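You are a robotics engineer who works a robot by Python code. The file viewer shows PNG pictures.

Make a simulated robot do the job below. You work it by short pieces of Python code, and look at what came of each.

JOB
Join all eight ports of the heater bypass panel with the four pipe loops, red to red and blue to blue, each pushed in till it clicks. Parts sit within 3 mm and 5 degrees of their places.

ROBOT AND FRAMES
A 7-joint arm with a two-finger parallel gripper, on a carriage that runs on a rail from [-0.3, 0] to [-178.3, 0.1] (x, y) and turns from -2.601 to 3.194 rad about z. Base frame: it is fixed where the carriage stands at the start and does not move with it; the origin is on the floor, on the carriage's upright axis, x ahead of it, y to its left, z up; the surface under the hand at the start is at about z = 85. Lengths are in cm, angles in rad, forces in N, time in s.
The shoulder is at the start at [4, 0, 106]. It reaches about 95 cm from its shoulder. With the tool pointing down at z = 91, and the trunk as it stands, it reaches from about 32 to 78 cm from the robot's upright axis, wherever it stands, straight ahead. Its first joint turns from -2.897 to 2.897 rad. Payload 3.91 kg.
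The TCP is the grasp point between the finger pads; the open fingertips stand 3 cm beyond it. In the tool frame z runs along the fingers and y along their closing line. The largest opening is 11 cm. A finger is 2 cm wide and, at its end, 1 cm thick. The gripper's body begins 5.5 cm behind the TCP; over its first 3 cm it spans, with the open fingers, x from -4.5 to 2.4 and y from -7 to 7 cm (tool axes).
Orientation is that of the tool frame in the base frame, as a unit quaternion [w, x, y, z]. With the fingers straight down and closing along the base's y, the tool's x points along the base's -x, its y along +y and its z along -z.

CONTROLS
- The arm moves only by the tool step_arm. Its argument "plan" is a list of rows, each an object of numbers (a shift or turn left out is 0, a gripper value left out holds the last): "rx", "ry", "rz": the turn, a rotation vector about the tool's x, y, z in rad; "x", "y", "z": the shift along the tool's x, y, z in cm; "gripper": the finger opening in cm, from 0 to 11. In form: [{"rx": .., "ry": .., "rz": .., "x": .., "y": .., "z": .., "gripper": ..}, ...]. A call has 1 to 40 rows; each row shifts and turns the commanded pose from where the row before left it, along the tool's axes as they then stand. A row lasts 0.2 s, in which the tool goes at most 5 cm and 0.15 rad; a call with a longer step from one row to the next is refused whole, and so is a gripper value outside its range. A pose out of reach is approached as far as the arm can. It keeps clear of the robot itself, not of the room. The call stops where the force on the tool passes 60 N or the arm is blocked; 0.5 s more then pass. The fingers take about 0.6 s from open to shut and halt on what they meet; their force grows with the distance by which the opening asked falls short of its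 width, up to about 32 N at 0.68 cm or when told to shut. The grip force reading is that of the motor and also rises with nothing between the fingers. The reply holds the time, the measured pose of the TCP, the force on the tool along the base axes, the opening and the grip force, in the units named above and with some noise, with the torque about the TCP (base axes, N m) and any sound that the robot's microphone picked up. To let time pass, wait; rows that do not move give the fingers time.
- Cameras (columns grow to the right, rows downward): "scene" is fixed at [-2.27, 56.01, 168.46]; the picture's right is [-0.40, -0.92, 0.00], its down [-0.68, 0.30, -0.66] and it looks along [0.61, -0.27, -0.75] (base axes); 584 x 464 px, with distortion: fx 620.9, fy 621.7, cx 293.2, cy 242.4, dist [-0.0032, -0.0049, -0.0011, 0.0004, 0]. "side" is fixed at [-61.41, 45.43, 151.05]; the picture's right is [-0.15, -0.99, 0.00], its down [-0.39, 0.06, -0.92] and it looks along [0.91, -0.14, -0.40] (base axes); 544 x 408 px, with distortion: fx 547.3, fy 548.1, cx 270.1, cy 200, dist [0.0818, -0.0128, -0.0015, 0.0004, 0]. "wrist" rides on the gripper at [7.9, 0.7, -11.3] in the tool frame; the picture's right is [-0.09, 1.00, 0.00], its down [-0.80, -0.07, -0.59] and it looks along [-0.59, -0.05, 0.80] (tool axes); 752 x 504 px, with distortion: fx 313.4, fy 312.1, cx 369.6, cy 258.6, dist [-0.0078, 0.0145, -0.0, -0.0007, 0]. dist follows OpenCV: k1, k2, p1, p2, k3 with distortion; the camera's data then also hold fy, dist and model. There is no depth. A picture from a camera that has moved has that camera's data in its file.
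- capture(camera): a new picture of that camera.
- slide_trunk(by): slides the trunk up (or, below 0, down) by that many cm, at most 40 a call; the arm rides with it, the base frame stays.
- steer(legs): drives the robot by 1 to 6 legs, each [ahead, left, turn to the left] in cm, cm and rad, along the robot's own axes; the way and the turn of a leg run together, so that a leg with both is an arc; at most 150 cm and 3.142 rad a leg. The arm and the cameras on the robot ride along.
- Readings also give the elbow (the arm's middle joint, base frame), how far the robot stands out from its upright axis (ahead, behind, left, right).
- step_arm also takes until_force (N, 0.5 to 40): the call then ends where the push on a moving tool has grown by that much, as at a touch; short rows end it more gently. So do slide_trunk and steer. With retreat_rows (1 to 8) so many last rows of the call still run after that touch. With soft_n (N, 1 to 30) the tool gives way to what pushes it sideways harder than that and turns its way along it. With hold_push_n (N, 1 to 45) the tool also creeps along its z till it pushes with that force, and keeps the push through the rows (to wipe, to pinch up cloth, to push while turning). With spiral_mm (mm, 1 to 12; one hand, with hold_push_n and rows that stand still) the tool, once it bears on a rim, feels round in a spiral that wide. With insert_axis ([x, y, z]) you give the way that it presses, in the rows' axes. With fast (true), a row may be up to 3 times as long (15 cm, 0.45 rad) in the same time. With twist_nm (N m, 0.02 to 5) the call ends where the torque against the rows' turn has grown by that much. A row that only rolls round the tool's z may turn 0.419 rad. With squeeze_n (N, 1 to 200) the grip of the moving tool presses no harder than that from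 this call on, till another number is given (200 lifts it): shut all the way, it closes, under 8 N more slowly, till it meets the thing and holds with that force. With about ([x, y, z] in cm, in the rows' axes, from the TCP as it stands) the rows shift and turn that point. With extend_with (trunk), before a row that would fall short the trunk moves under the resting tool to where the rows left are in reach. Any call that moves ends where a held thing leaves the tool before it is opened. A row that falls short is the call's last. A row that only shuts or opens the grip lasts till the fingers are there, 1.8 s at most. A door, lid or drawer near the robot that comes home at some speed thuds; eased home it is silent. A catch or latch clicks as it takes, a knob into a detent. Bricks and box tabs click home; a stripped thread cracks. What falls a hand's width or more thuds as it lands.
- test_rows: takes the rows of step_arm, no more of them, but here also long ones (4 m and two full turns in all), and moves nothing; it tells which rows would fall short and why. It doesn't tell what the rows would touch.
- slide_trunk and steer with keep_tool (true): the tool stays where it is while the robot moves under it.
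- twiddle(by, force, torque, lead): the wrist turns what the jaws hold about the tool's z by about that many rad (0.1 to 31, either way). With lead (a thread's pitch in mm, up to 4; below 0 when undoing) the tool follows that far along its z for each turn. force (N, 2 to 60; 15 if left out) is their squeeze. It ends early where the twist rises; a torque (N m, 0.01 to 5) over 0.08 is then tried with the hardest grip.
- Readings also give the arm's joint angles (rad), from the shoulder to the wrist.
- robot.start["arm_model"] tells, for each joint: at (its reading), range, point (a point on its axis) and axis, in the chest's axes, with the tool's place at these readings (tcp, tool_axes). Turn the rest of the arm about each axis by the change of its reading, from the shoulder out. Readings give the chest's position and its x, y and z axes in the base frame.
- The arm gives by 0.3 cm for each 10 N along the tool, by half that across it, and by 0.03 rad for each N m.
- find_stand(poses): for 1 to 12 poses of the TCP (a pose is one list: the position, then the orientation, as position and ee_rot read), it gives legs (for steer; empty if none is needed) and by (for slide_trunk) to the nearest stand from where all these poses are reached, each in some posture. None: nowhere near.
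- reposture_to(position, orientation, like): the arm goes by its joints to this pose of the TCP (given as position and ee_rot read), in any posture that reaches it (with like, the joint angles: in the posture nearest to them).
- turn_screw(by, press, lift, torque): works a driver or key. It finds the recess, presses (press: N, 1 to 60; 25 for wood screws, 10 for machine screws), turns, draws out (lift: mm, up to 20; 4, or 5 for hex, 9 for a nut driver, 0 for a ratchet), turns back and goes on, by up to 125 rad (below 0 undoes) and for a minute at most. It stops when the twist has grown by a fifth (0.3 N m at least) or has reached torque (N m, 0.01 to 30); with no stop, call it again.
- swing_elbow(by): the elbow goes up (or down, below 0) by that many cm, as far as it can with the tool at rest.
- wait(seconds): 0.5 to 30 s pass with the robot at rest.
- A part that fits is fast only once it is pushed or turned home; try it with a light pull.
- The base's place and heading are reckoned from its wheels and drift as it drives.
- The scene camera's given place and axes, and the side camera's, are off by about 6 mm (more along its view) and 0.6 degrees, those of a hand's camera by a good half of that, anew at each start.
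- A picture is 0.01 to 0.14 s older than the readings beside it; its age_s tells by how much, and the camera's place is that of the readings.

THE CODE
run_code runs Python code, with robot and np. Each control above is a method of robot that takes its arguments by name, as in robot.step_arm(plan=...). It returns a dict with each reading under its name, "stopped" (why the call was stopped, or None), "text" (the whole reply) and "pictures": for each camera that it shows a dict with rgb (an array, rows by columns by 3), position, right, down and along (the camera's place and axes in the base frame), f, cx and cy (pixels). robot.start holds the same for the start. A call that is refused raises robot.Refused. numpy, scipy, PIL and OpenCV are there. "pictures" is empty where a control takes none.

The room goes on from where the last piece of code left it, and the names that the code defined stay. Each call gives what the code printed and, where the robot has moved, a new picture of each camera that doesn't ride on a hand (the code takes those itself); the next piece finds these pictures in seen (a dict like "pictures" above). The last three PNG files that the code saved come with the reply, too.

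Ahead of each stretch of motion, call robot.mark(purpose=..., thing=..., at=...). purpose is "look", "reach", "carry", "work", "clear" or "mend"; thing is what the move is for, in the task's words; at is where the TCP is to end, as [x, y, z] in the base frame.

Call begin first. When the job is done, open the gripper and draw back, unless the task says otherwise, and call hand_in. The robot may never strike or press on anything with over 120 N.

Request:
begin()

```text
The code runs in /workdir/runs/start0.
clock: 0.0
position: [51.42, -4.81, 113.75]
ee_rot: [0.001, 0.0, 1.0, 0.001]
ft_force: [-0.2, -0.4, -0.1]
torque: [-0.01, 0.02, -0.02]
finger_gap: 10.97
gripper_force: 0.0
joint angles: [-0.04, 0.229, -0.168, 1.674, 0.04, 1.243, -0.136]
elbow: [16.3, -0.28, 142.17]
trunk travel left (down, up): [-50.5, 8.5]
robot x, y, heading: [-0.09, 0.04, -0.001]
stands out: [55.7, 199.3, 26.5, 20.9]
chest position: [-0.06, -0.0, 105.92]
chest axes: [[1.0, 0.0, 0.0], [0.0, 1.0, 0.0], [0.0, 0.0, 1.0]]
at 0 s; pictures: scene, side
```

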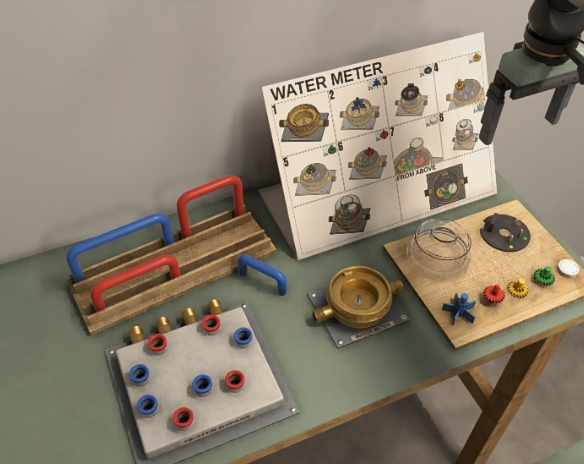

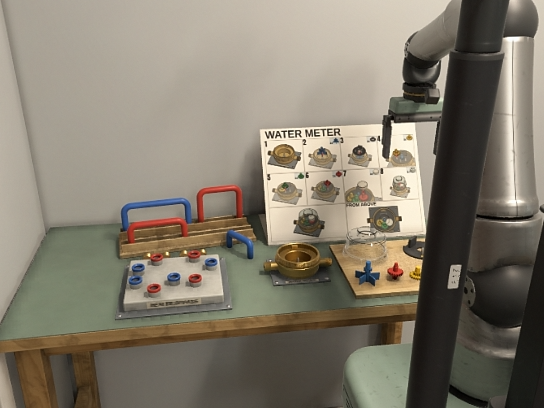

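```python
import cv2, json
from PIL import Image
print({k:(v if k!='pictures' else list(v)) for k,v in robot.start.items()})
P={}
for c in ['scene','side','wrist']:
    r=robot.capture(camera=c); P[c]=r['pictures'][c]
    print(c,{k:v for k,v in P[c].items() if k!='rgb'})
def crop(p,box,s,name):
    im=Image.fromarray(p['rgb'] if isinstance(p,dict) else p).crop(box)
    im.resize((int(im.width*s),int(im.height*s)),Image.BICUBIC).save(name)
crop(P['scene'],(50,160,320,464),4,'a.png')
crop(P['side'],(100,170,280,330),6,'b.png')
crop(P['wrist'],(0,0,752,504),1.5,'c.png')
```

```text
{'stopped': None, 'text': 'clock: 0.0\nposition: [51.42, -4.81, 113.75]\nee_rot: [0.001, 0.0, 1.0, 0.001]\nft_force: [-0.2, -0.4, -0.1]\ntorque: [-0.01, 0.02, -0.02]\nfinger_gap: 10.97\ngripper_force: 0.0\njoint angles: [-0.04, 0.229, -0.168, 1.674, 0.04, 1.243, -0.136]\nelbow: [16.3, -0.28, 142.17]\ntrunk travel left (down, up): [-50.5, 8.5]\nrobot x, y, heading: [-0.09, 0.04, -0.001]\nstands out: [55.7, 199.3, 26.5, 20.9]\nchest position: [-0.06, -0.0, 105.92]\nchest axes: [[1.0, 0.0, 0.0], [0.0, 1.0, 0.0], [0.0, 0.0, 1.0]]', 'clock': 0.0, 'position': [51.42, -4.81, 113.75], 'ee_rot': [0.001, 0.0, 1.0, 0.001], 'ft_force': [-0.2, -0.4, -0.1], 'torque': [-0.01, 0.02, -0.02], 'finger_gap': 10.97, 'gripper_force': 0.0, 'joint angles': [-0.04, 0.229, -0.168, 1.674, 0.04, 1.243, -0.136], 'elbow': [16.3, -0.28, 142.17], 'trunk travel left (down, up)': [-50.5, 8.5], 'robot x, y, heading': [-0.09, 0.04, -0.001], 'stands out': [55.7, 199.3, 26.5, 20.9], 'chest position': [-0.06, -0.0, 105.92], 'chest axes': [[1.0, 0.0, 0.0], [0.0, 1.0, 0.0], [0.0, 0.0, 1.0]], 'pictures': ['scene', 'wrist', 'side'], 'arm_model': {'at': [-0.04084, 0.22864, -0.16825, 1.67395, 0.04014, 1.24233, -0.13614], 'range': [[-2.86234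, 2.86234], [-1.46608, 2.05949], [-2.56563, 2.56563], [0.03491, 2.56563], [-2.86234, 2.86234], [-2.00713, 2.00713], [-3.00197, 3.00197]], 'point': [[4.0, 0.0, -16.0], [4.0, 0.0, 0.0], [6.58, 0.11, 11.1], [16.26, -0.13, 36.17], [28.29, -1.62, 36.03], [51.25, -4.76, 28.13], [51.25, -4.76, 21.13]], 'axis': [[0.0, 0.0, -1.0], [-0.0409, 0.9992, 0.0], [0.2264, 0.0093, 0.974], [0.1226, 0.9917, -0.0379], [0.9378, -0.1283, -0.3226], [0.1355, 0.9908, 0.0001], [0.0, 0.0001, -1.0]], 'slides': [False, False, False, False, False, False, False], 'tcp': [51.25, -4.76, 7.63], 'tool_axes': [[-1.0, -0.0001, 0.0], [-0.0001, 1.0, 0.0001], [0.0, 0.0001, -1.0]]}}
scene {'position': array([ -2.27,  56.01, 168.46]), 'right': array([-0.4029, -0.9153,  0.    ]), 'down': array([-0.6849,  0.3015, -0.6633]), 'along': array([ 0.6071, -0.2672, -0.7483]), 'f': 620.9, 'cx': 293.2, 'cy': 242.4, 'fy': 621.7, 'dist': array([-0.0032, -0.0049, -0.0011,  0.0004,  0.    ]), 'model': 'radial', 'age_s': 0.05}
side {'position': array([-61.41,  45.43, 151.05]), 'right': array([-0.1471, -0.9891,  0.    ]), 'down': array([-0.393 ,  0.0585, -0.9177]), 'along': array([ 0.9077, -0.135 , -0.3973]), 'f': 547.3, 'cx': 270.1, 'cy': 200.0, 'fy': 548.1, 'dist': array([ 0.0818, -0.0128, -0.0015,  0.0004,  0.    ]), 'model': 'radial', 'age_s': 0.065}
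wrist {'position': array([ 43.5 ,  -4.09, 124.91]), 'right': array([ 0.0874,  0.9961, -0.001 ]), 'down': array([ 0.7999, -0.0695,  0.5961]), 'along': array([ 0.5938, -0.0529, -0.8029]), 'f': 313.4, 'cx': 369.6, 'cy': 258.6, 'fy': 312.1, 'dist': array([-0.0078,  0.0145, -0.    , -0.0007,  0.    ]), 'model': 'radial', 'age_s': 0.027}
at 0 s; pictures: a.png, b.png, c.png
```

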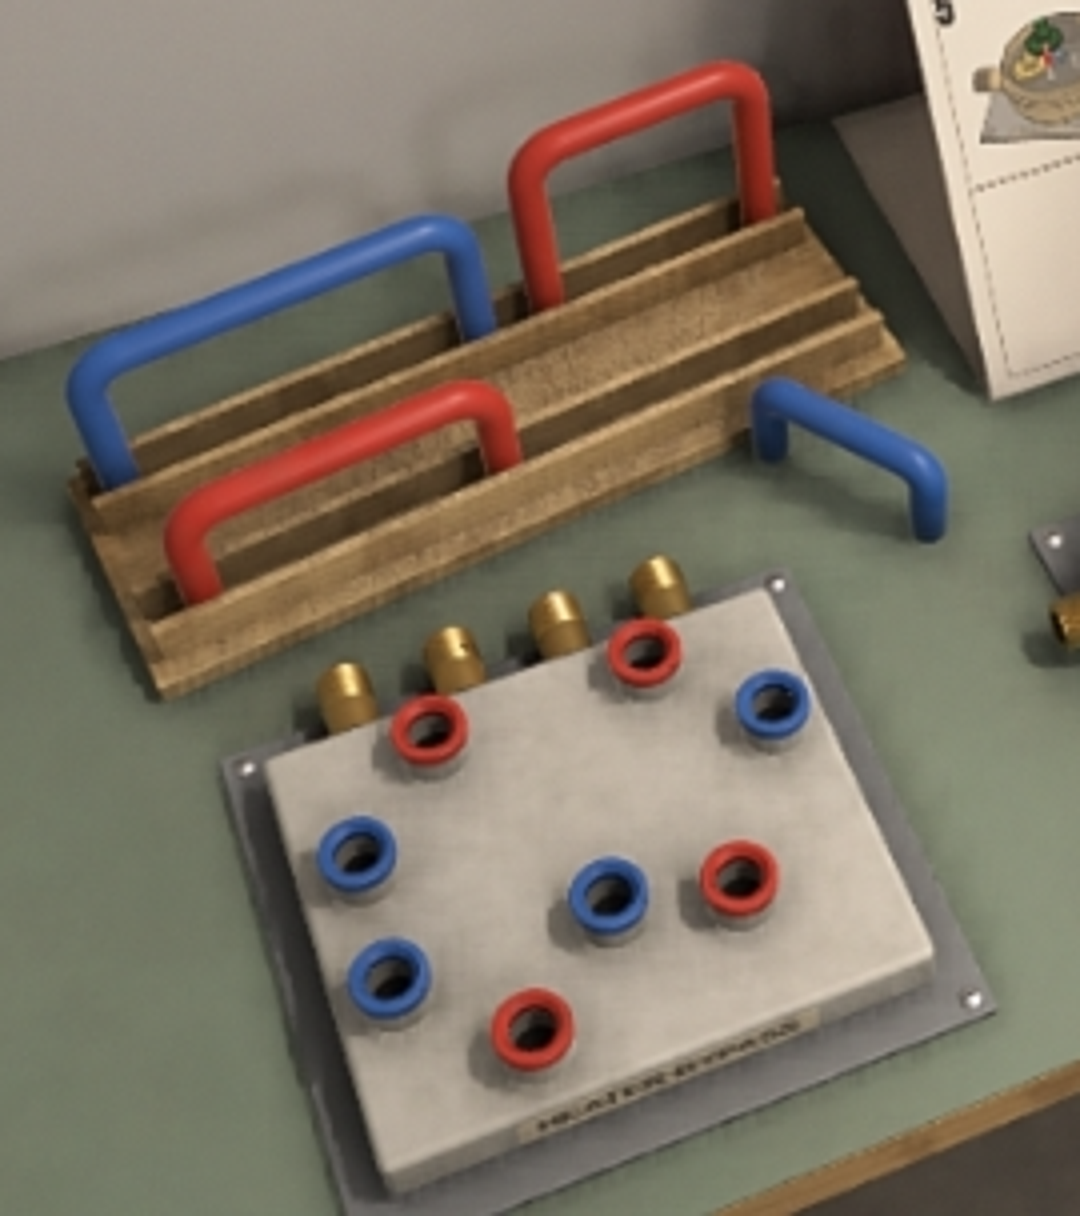

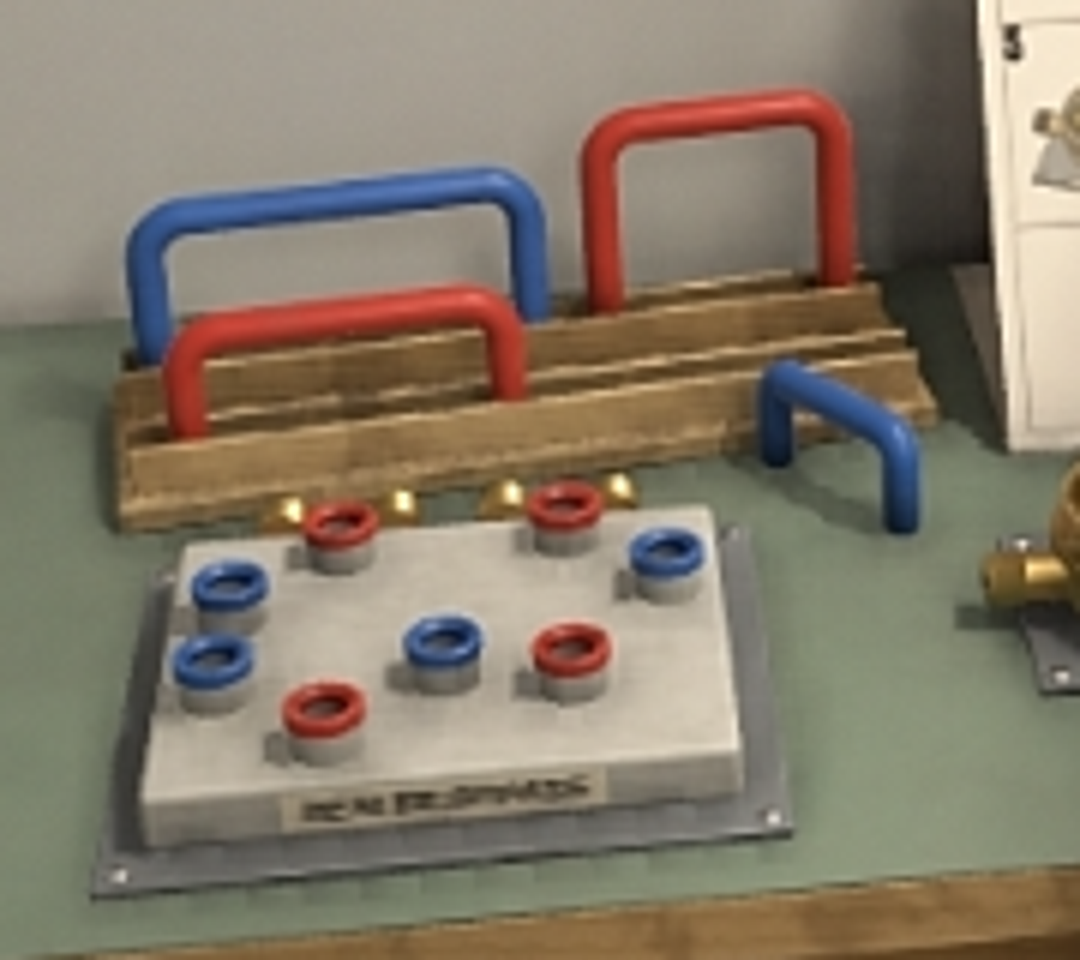

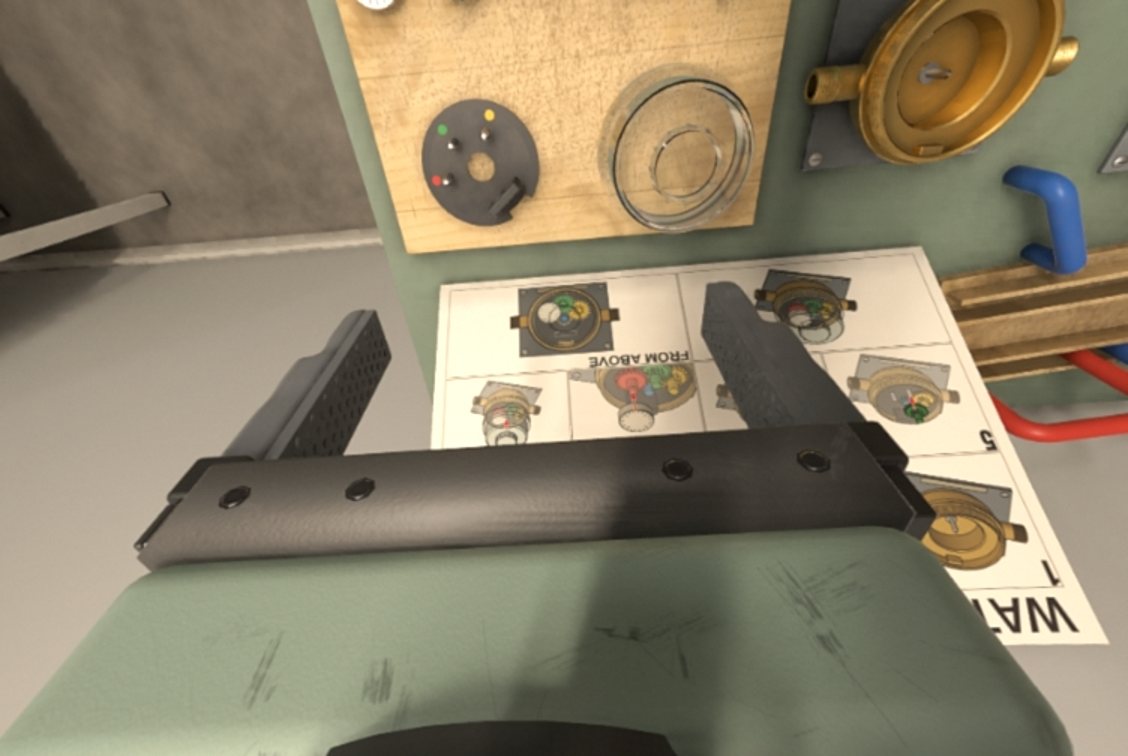

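```python
def Kd(p): return np.array([[p['f'],0,p['cx']],[0,p['fy'],p['cy']],[0,0,1.]]),np.array(p['dist'],float)
def Rc(p):
    M=np.array([p['right'],p['down'],p['along']],float).T
    u,s,vt=np.linalg.svd(M); return u@vt
def ray(p,uv):
    K,d=Kd(p); n=cv2.undistortPoints(np.array([[uv]],float),K,d)[0,0]
    v=Rc(p)@np.array([n[0],n[1],1]); return np.array(p['position'],float),v/np.linalg.norm(v)
def proj(p,X):
    K,d=Kd(p); Xc=(np.atleast_2d(X)-np.array(p['position']))@Rc(p)
    return cv2.projectPoints(Xc.reshape(-1,1,3),np.zeros(3),np.zeros(3),K,d)[0].reshape(-1,2)
def tri(rays):
    A=np.zeros((3,3));b=np.zeros(3)
    for o,v in rays:
        M=np.eye(3)-np.outer(v,v);A+=M;b+=M@o
    X=np.linalg.solve(A,b)
    return X,[round(float(np.linalg.norm(np.cross(X-o,v))),2) for o,v in rays]
def onz(p,uv,z):
    o,v=ray(p,uv); return o+v*(z-o[2])/v[2]
sc=lambda x,y:(50+x/4-.5,160+y/4-.5)
sd=lambda x,y:(100+x/6-.5,170+y/6-.5)
wr=lambda x,y:(x/1.5-.5,y/1.5-.5)
np.set_printoptions(precision=2,suppress=True,linewidth=160)
obs={'R1':((430,729),(340,520)),'R2':((645,651),(563,502)),'R3':((740,877),(572,645)),'R4':((532,1027),(324,705)),
'B1':((773,703),(667,549)),'B2':((357,852),(230,582)),'B3':((609,894),(443,637)),'B4':((389,977),(213,655))}
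port={}
for k,(a,b) in obs.items():
    X,e=tri([ray(P['scene'],sc(*a)),ray(P['side'],sd(*b))]);port[k]=X;print(k,X,e)
import itertools
zp=np.mean([v[2] for v in port.values()])
ps={k:onz(P['scene'],sc(*a),zp) for k,(a,b) in obs.items()}
for a,b in itertools.combinations(obs,2):
    if a[0]==b[0]: print(a,b,round(np.linalg.norm(ps[a]-ps[b]),2))
lo={'tallR_L':((528,165),(600,128)),'tallR_R':((750,68),(833,101)),'bigB_L':((83,368),(143,218)),'bigB_R':((457,220),(527,180)),
'lowR_L':((180,518),(183,330)),'lowR_R':((487,385),(505,298)),'smB_far':((772,388),(778,368)),'smB_near':((932,470),(902,432)),
'smB_farfoot':((770,449),(776,458)),'smB_nearfoot':((928,528),(901,525)),'screw1':((778,583),(735,535)),'screw2':((973,999),(772,818)),'rackc':((165,698),(118,533)),'rackc2':((904,361),(938,420)),'signc':((992,398),(1009,450))}
L={}
for k,(a,b) in lo.items():
    X,e=tri([ray(P['scene'],sc(*a)),ray(P['side'],sd(*b))]);L[k]=X;print(k,X,e)
for a,b in [('tallR_L','tallR_R'),('bigB_L','bigB_R'),('lowR_L','lowR_R'),('smB_far','smB_near'),('smB_farfoot','smB_nearfoot')]: print(a,np.linalg.norm(L[a]-L[b]))
print(tri([ray(P['scene'],(261,87)),ray(P['side'],(260,129))]))
print(tri([ray(P['scene'],(484,32)),ray(P['wrist'],wr(430,450))]))
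```

```text
R1 [52.09 54.69 89.06] [0.36, 0.36]
R2 [52.09 46.23 89.17] [0.38, 0.38]
R3 [41.61 46.17 89.06] [0.32, 0.32]
R4 [39.14 54.71 88.92] [0.35, 0.35]
B1 [48.01 42.49 89.06] [0.32, 0.32]
B2 [48.19 58.51 88.92] [0.36, 0.36]
B3 [42.84 50.7  89.07] [0.35, 0.35]
B4 [42.87 58.72 89.04] [0.35, 0.35]
R1 R2 8.51
R1 R3 13.5
R1 R4 13.04
R2 R3 10.59
R2 R4 15.66
R3 R4 8.89
B1 B2 15.99
B1 B3 9.68
B1 B4 17.01
B2 B3 9.41
B2 B4 5.26
B3 B4 8.02
tallR_L [71.48 43.87 96.76] [0.36, 0.36]
tallR_R [73.29 33.56 96.75] [0.41, 0.41]
bigB_L [70.15 62.98 94.32] [0.51, 0.51]
bigB_R [72.16 47.11 94.23] [0.38, 0.38]
lowR_L [62.88 61.04 92.4 ] [0.41, 0.41]
lowR_R [64.96 48.25 91.98] [0.35, 0.35]
smB_far [62.48 37.1  89.15] [0.37, 0.37]
smB_near [55.69 32.68 89.3 ] [0.32, 0.32]
smB_farfoot [63.   37.29 84.61] [0.36, 0.36]
smB_nearfoot [56.25 32.71 84.72] [0.34, 0.34]
screw1 [55.99 39.52 84.95] [0.32, 0.32]
screw2 [35.82 39.59 84.95] [0.3, 0.3]
rackc [60.96 64.09 84.37] [0.54, 0.54]
rackc2 [65.19 30.07 84.76] [0.34, 0.34]
signc [61.39 27.48 85.09] [0.35, 0.35]
tallR_L 10.47139114056574
bigB_L 15.999755836936915
lowR_L 12.965791919995985
smB_far 8.109146167682598
smB_farfoot 8.158603788038036
(array([ 75.78,  27.44, 111.42]), [0.28, 0.28])
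(array([ 58.87,  -6.59, 116.85]), [6.38, 6.38])
at 0 s; pictures: none, as the robot has not moved
```

```python
from scipy.spatial.transform import Rotation as Rot, Slerp
from scipy.optimize import least_squares
from scipy import ndimage as ndi
def q2R(q): return Rot.from_quat([q[1],q[2],q[3],q[0]]).as_matrix()
def R2q(R):
    q=Rot.from_matrix(R).as_quat(); return [float(q[3]),float(q[0]),float(q[1]),float(q[2])]
def shot(c,n=6):
    rs=[robot.capture(camera=c) for i in range(n)]
    p=dict(rs[-1]['pictures'][c]); p['img']=np.mean([r['pictures'][c]['rgb'].astype(float) for r in rs],0)
    p['rgb']=np.clip(p['img']+.5,0,255).astype(np.uint8); p['cam']=c
    for k in ['position','right','down','along']: p[k]=np.mean([r['pictures'][c][k] for r in rs],0)
    if 'position' in rs[-1]:
        p['tcp']=np.mean([r['position'] for r in rs],0); p['R']=Rot.from_matrix([q2R(r['ee_rot']) for r in rs]).mean().as_matrix()
    p['all']=np.array([r['pictures'][c]['position'] for r in rs])
    return p
r=robot.capture(camera='wrist'); print(r['text'], r.keys())
S0={c:shot(c,10) for c in ['scene','side','wrist']}
print(S0['wrist']['all'])
def toolR(psi,tb=0,tc=0):
    # psi: heading of tool x; tb: lean about bar (tool x); tc: lean about closing axis
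    a=np.radians(psi); x=np.array([np.cos(a),np.sin(a),0]); z=np.array([0,0,-1.]); y=np.cross(z,x)
    return np.array([x,y,z]).T@Rot.from_euler('x',tb,degrees=True).as_matrix()@Rot.from_euler('y',tc,degrees=True).as_matrix()
def row(p0,R0,p1,R1,g=None):
    d=R0.T@(np.array(p1)-p0); rv=Rot.from_matrix(R0.T@R1).as_rotvec()
    o=dict(x=float(d[0]),y=float(d[1]),z=float(d[2]),rx=float(rv[0]),ry=float(rv[1]),rz=float(rv[2]))
    if g is not None:o['gripper']=float(g)
    return o
p0=np.array(robot.start['position']);R0=q2R(robot.start['ee_rot'])
print(toolR(279,30,0),toolR(279,30,-15))
for nm,c,psi in [('lowR',(63.9,54.6,91.9),279),('bigB',(71.1,55,94),277),('tallR',(72.4,38.7,96.4),280)]:
    for tb,tc in [(0,0),(15,0),(20,0),(25,0),(30,0),(35,0),(45,0),(50,0),(20,-15),(30,-20),(35,-20)]:
        R=toolR(psi,tb,tc); p=np.array(c)-1.8*R[:,2]
        t=robot.test_rows(plan=[row(p0,R0,p,R)])
        print(nm,tb,tc,round(np.linalg.norm(p-20.5*R[:,2]-[4,0,106]),1),t['text'][:200].replace('\n',' | '))
crop(S0['scene'],(50,160,310,350),5,'a.png')
crop(S0['scene'],(100,290,310,464),6,'b.png')
crop(S0['side'],(340,0,544,200),5,'c.png')
```

```text
taken dict_keys(['stopped', 'text', 'taken', 'pictures'])
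[[ 43.5   -4.09 124.91]
 [ 43.5   -4.09 124.91]
 [ 43.5   -4.09 124.91]
 [ 43.5   -4.09 124.91]
 [ 43.5   -4.09 124.91]
 [ 43.5   -4.09 124.91]
 [ 43.5   -4.09 124.91]
 [ 43.5   -4.09 124.91]
 [ 43.5   -4.09 124.91]
 [ 43.5   -4.09 124.91]]
[[ 0.16 -0.86  0.49]
 [-0.99 -0.14  0.08]
 [ 0.   -0.5  -0.87]] [[ 0.28 -0.86  0.44]
 [-0.93 -0.14  0.33]
 [-0.22 -0.5  -0.84]]
lowR 0 0 81.5 would fall short: row 1 (row 1: the arm is stretched; short by 9.9 cm and 0.279 rad; no clear posture reaches the last pose from here; with extend_with the robot looks for a place from which the rows 
lowR 15 0 76.7 would fall short: row 1 (row 1: the arm is stretched; short by 3.3 cm and 0.087 rad; no clear posture reaches the last pose from here; it does with the tool turned by [0.087, -0.524, 0.0] rad about th
lowR 20 0 75.1 would fall short: row 1 (row 1: the arm is stretched; short by 1.0 cm and 0.017 rad; no clear posture reaches the last pose from here; it does with the tool turned by [0.087, -0.524, 0.0] rad about th
lowR 25 0 73.6 every row is in reach
lowR 30 0 72.2 every row is in reach
lowR 35 0 70.8 every row is in reach
lowR 45 0 68.5 every row is in reach
lowR 50 0 67.4 every row is in reach
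lowR 20 -15 72.0 every row is in reach
lowR 30 -20 68.2 every row is in reach
lowR 35 -20 66.9 every row is in reach
bigB 0 0 87.4 would fall short: row 1 (row 1: the arm is stretched; short by 17.7 cm and 0.454 rad; no clear posture reaches the last pose from here; with extend_with the robot looks for a place from which the rows
bigB 15 0 82.5 would fall short: row 1 (row 1: the arm is stretched; short by 12.0 cm and 0.314 rad; no clear posture reaches the last pose from here; with extend_with the robot looks for a place from which the rows
bigB 20 0 80.9 would fall short: row 1 (row 1: the arm is stretched; short by 9.8 cm and 0.262 rad; no clear posture reaches the last pose from here; with extend_with the robot looks for a place from which the rows 
bigB 25 0 79.4 would fall short: row 1 (row 1: the arm is stretched; short by 7.6 cm and 0.192 rad; no clear posture reaches the last pose from here; with extend_with the robot looks for a place from which the rows 
bigB 30 0 77.9 would fall short: row 1 (row 1: the arm is stretched; short by 5.5 cm and 0.14 rad; no clear posture reaches the last pose from here; with extend_with the robot looks for a place from which the rows a
bigB 35 0 76.5 would fall short: row 1 (row 1: the arm is stretched; short by 3.3 cm and 0.087 rad; no clear posture reaches the last pose from here; it does with the tool turned by [0.349, -0.332, 0.209] rad about 
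bigB 45 0 74.0 every row is in reach
bigB 50 0 72.9 every row is in reach
bigB 20 -15 77.9 would fall short: row 1 (row 1: the arm is stretched; short by 5.1 cm and 0.14 rad; no clear posture reaches the last pose from here; with extend_with the robot looks for a place from which the rows a
bigB 30 -20 74.1 every row is in reach
bigB 35 -20 72.7 every row is in reach
tallR 0 0 79.6 would fall short: row 1 (row 1: the arm is stretched; short by 7.2 cm and 0.244 rad; no clear posture reaches the last pose from here; with extend_with the robot looks for a place from which the rows 
tallR 15 0 74.1 every row is in reach
tallR 20 0 72.3 every row is in reach
tallR 25 0 70.6 every row is in reach
tallR 30 0 68.9 every row is in reach
tallR 35 0 67.2 every row is in reach
tallR 45 0 64.2 every row is in reach
tallR 50 0 62.9 every row is in reach
tallR 20 -15 70.6 every row is in reach
tallR 30 -20 66.8 every row is in reach
tallR 35 -20 65.2 every row is in reach
at 0 s; pictures: scene, side, a.png, b.png, c.png
```

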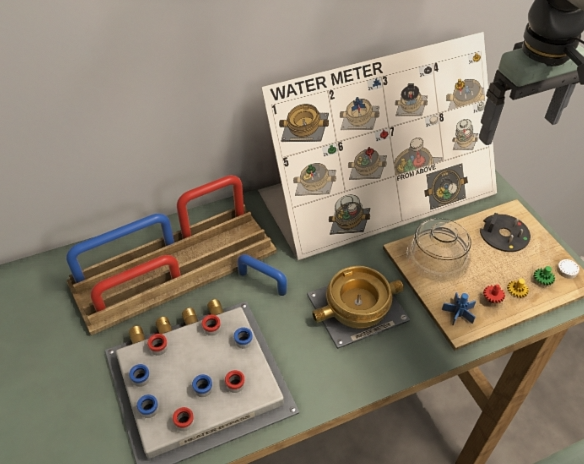

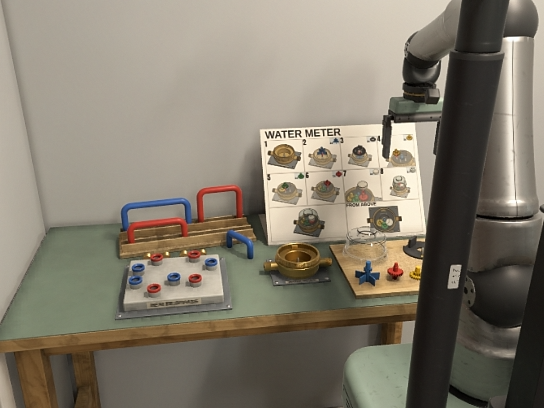

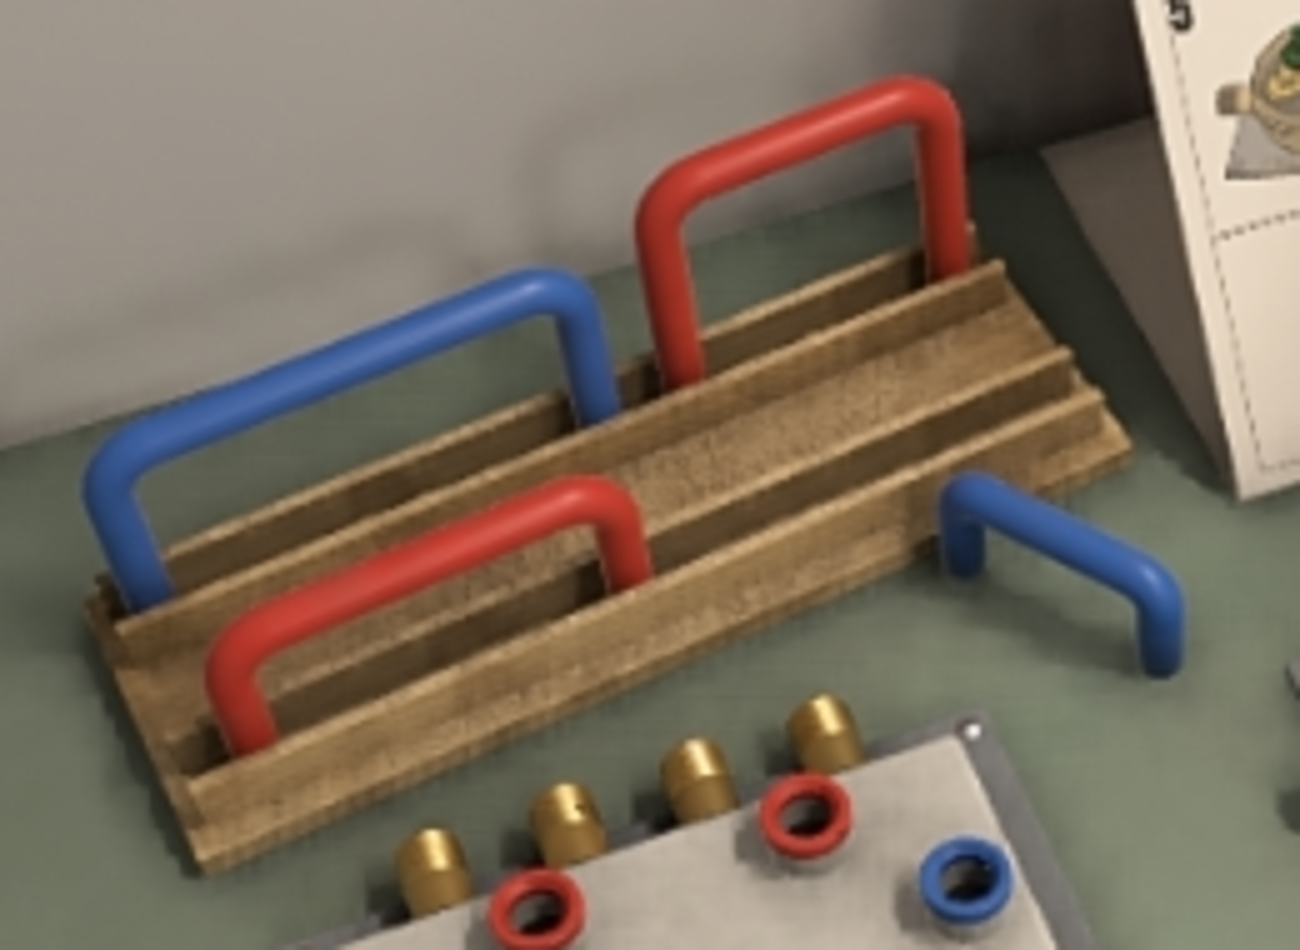

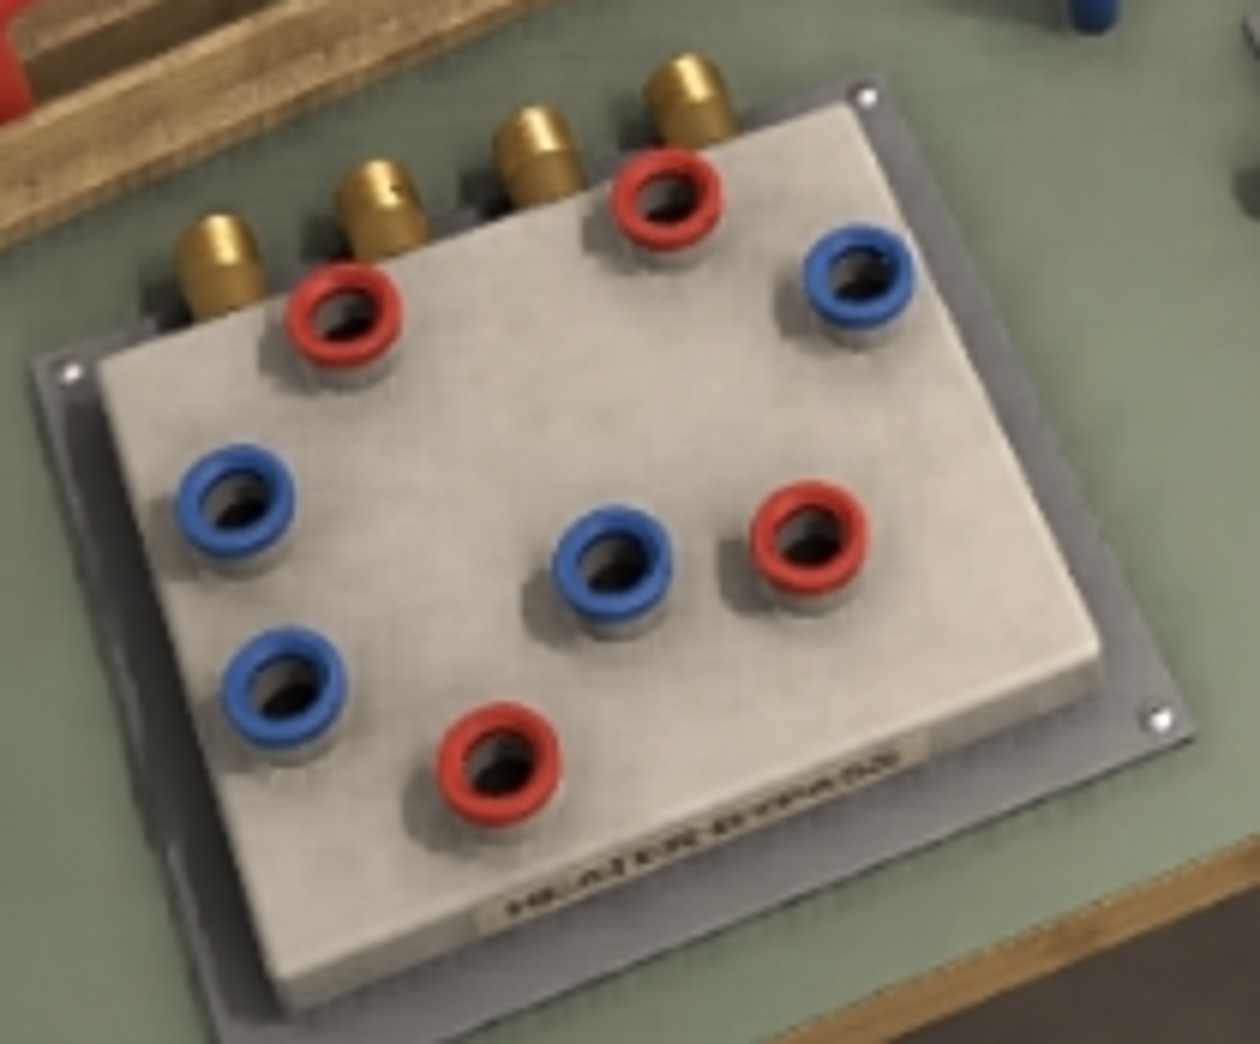

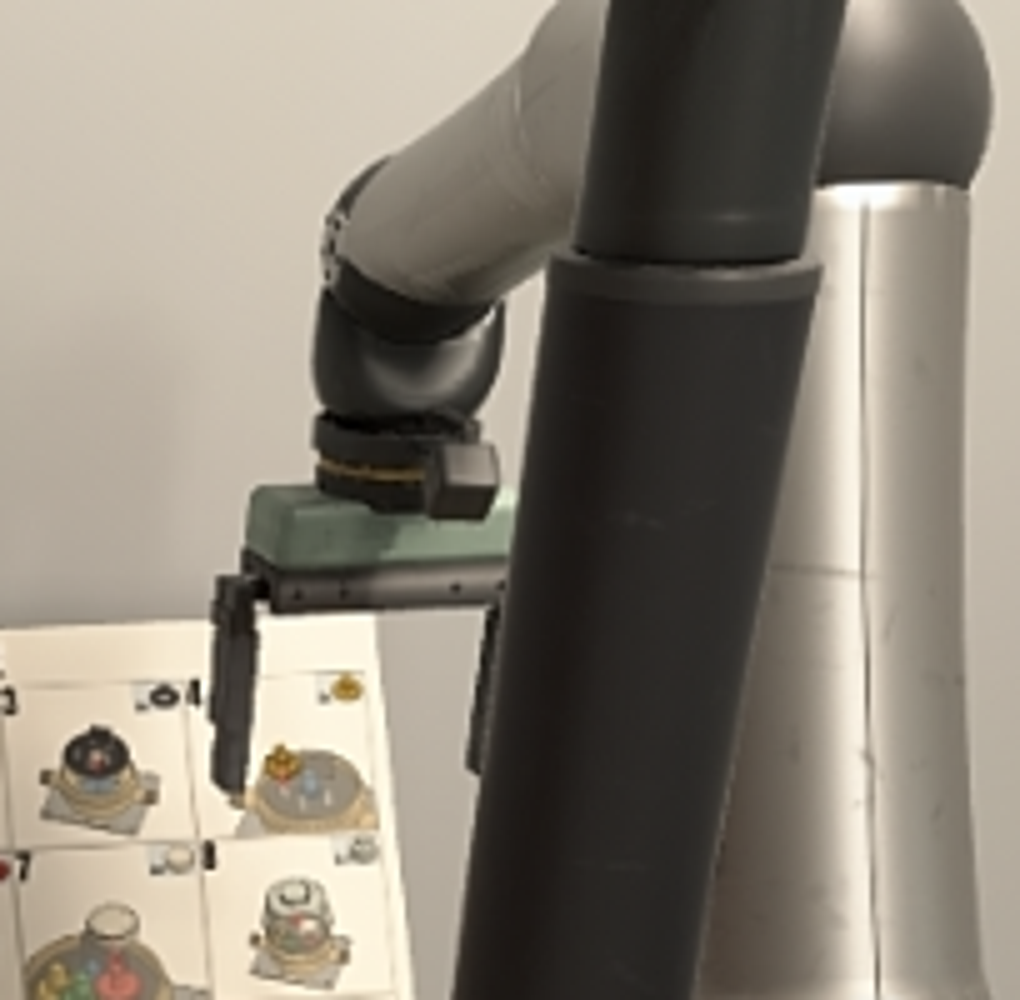

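```python
from scipy.interpolate import PchipInterpolator
class St: pass
st=St(); st.p=p0.copy(); st.R=R0.copy(); st.g=11.; st.last=robot.start
Rm0=R0.T@Rc(S0['wrist']); tm0=R0.T@(S0['wrist']['position']-p0)
print(Rm0.T.round(4).tolist(),tm0)
def mkpath(wps,g=None,step=3.5,rstep=0.11,blend=3.0,gspan=(0,0.8)):
    # wps: list of (p,R); rounded corners, eased ends
    ps=[st.p]+[np.array(w[0],float) for w in wps]; Rs=[st.R]+[w[1] for w in wps]
    seg=[max(np.linalg.norm(ps[i+1]-ps[i])/step,Rot.from_matrix(Rs[i].T@Rs[i+1]).magnitude()/rstep,1e-3) for i in range(len(ps)-1)]
    T=np.r_[0,np.cumsum(seg)]; sl=Slerp(T,Rot.from_matrix(Rs)); ps=np.array(ps)
    def at(t):
        w=min(blend/step,t,T[-1]-t) if len(wps)>1 else 0
        ts=np.clip(t+np.linspace(-w,w,11),0,T[-1])
        return np.array([np.interp(ts,T,ps[:,k]).mean() for k in range(3)]),sl(ts).mean().as_matrix()
    n=int(np.ceil(T[-1]+1.0)) if T[-1]>0.5 else 1
    v=np.ones(n); 
    if n>2: v[0]=v[-1]=.5
    ts=np.minimum(np.cumsum(v)/v.sum()*T[-1],T[-1])
    rows=[];pp,RR=st.p,st.R;poses=[]
    for i,t in enumerate(ts):
        p,R=at(t); gg=None
        if g is not None: gg=st.g+(g-st.g)*np.clip(((i+1)/n-gspan[0])/(gspan[1]-gspan[0]),0,1)
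        rows.append(row(pp,RR,p,R,gg));pp,RR=p,R;poses.append((p,R))
    return rows,poses
def rep(r):
    st.last=r
    p=np.array(r['position']);R=q2R(r['ee_rot'])
    print('t',r['clock'],'pos',p,'err',p-st.p,'rot err deg',np.degrees(Rot.from_matrix(R@st.R.T).as_rotvec()),'F',r['ft_force'],'T',r['torque'],'gap',r['finger_gap'],r['gripper_force'],'stopped',r['stopped'])
    skip=('clock','position','ee_rot','ft_force','torque','finger_gap','gripper_force','stands','chest axes','robot x','trunk')
    print('   ',' | '.join(l for l in r['text'].split('\n') if not l.startswith(skip)))
def go(wps,g=None,kw={},**k):
    rows,poses=mkpath(wps,g,**k)
    t=robot.test_rows(plan=rows)
    if 'every row is in reach' not in t['text']: print('NOT MOVED',t['text']); return None
    r=robot.step_arm(plan=rows,**kw)
    st.p,st.R=poses[-1]
    if g is not None: st.g=g
    rep(r)
    if r['stopped']: st.p=np.array(r['position']);st.R=q2R(r['ee_rot'])
    return r
W={'start':S0['wrist']}; S0['wrist']['tcp']=p0; S0['wrist']['R']=R0
F={'start':S0}
def look(name,fixed=True):
    p=shot('wrist',4); p['tcp']=np.array(st.last['position']); p['R']=q2R(st.last['ee_rot']); p['gap']=st.last['finger_gap']; W[name]=p
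    if fixed: F[name]={c:shot(c,4) for c in ['scene','side']}
    crop(p,(0,0,752,504),2,'w.png'); return p
robot.mark(purpose='reach',thing='small blue pipe loop',at=[59.4,35,90.9])
r=go([((55,20,110),toolR(200)),((59.3,35,102),toolR(213.7))],g=4.5,blend=8)
p=look('a1')
print((p['R'].T@Rc(p)).T.round(4).tolist(),p['R'].T@(p['position']-p['tcp']))
```

```text
[[-0.0874, 0.9962, 0.0032], [-0.8011, -0.0684, -0.5947], [-0.5922, -0.0545, 0.804]] [  7.9    0.74 -11.17]
t 3.4 pos [ 59.16  35.02 101.95] err [-0.14  0.02 -0.05] rot err deg [-0.08 -0.14  0.02] F [-0.3, 0.3, 1.2] T [-0.05, 0.0, 0.02] gap 4.66 0.0 stopped None
    joint angles: [-0.513, 0.799, 0.103, 1.084, -0.079, 1.262, 0.019] | elbow: [30.0, 14.68, 129.76] | joints allow a turn about the tool's z of: [3.316, -3.316] | chest position: [-0.07, -0.0, 105.92]
[[-0.0873, 0.9962, -0.003], [-0.8016, -0.072, -0.5934], [-0.5914, -0.0494, 0.8049]] [  7.86   0.8  -11.28]
at 3 s; pictures: scene, side, w.png
```

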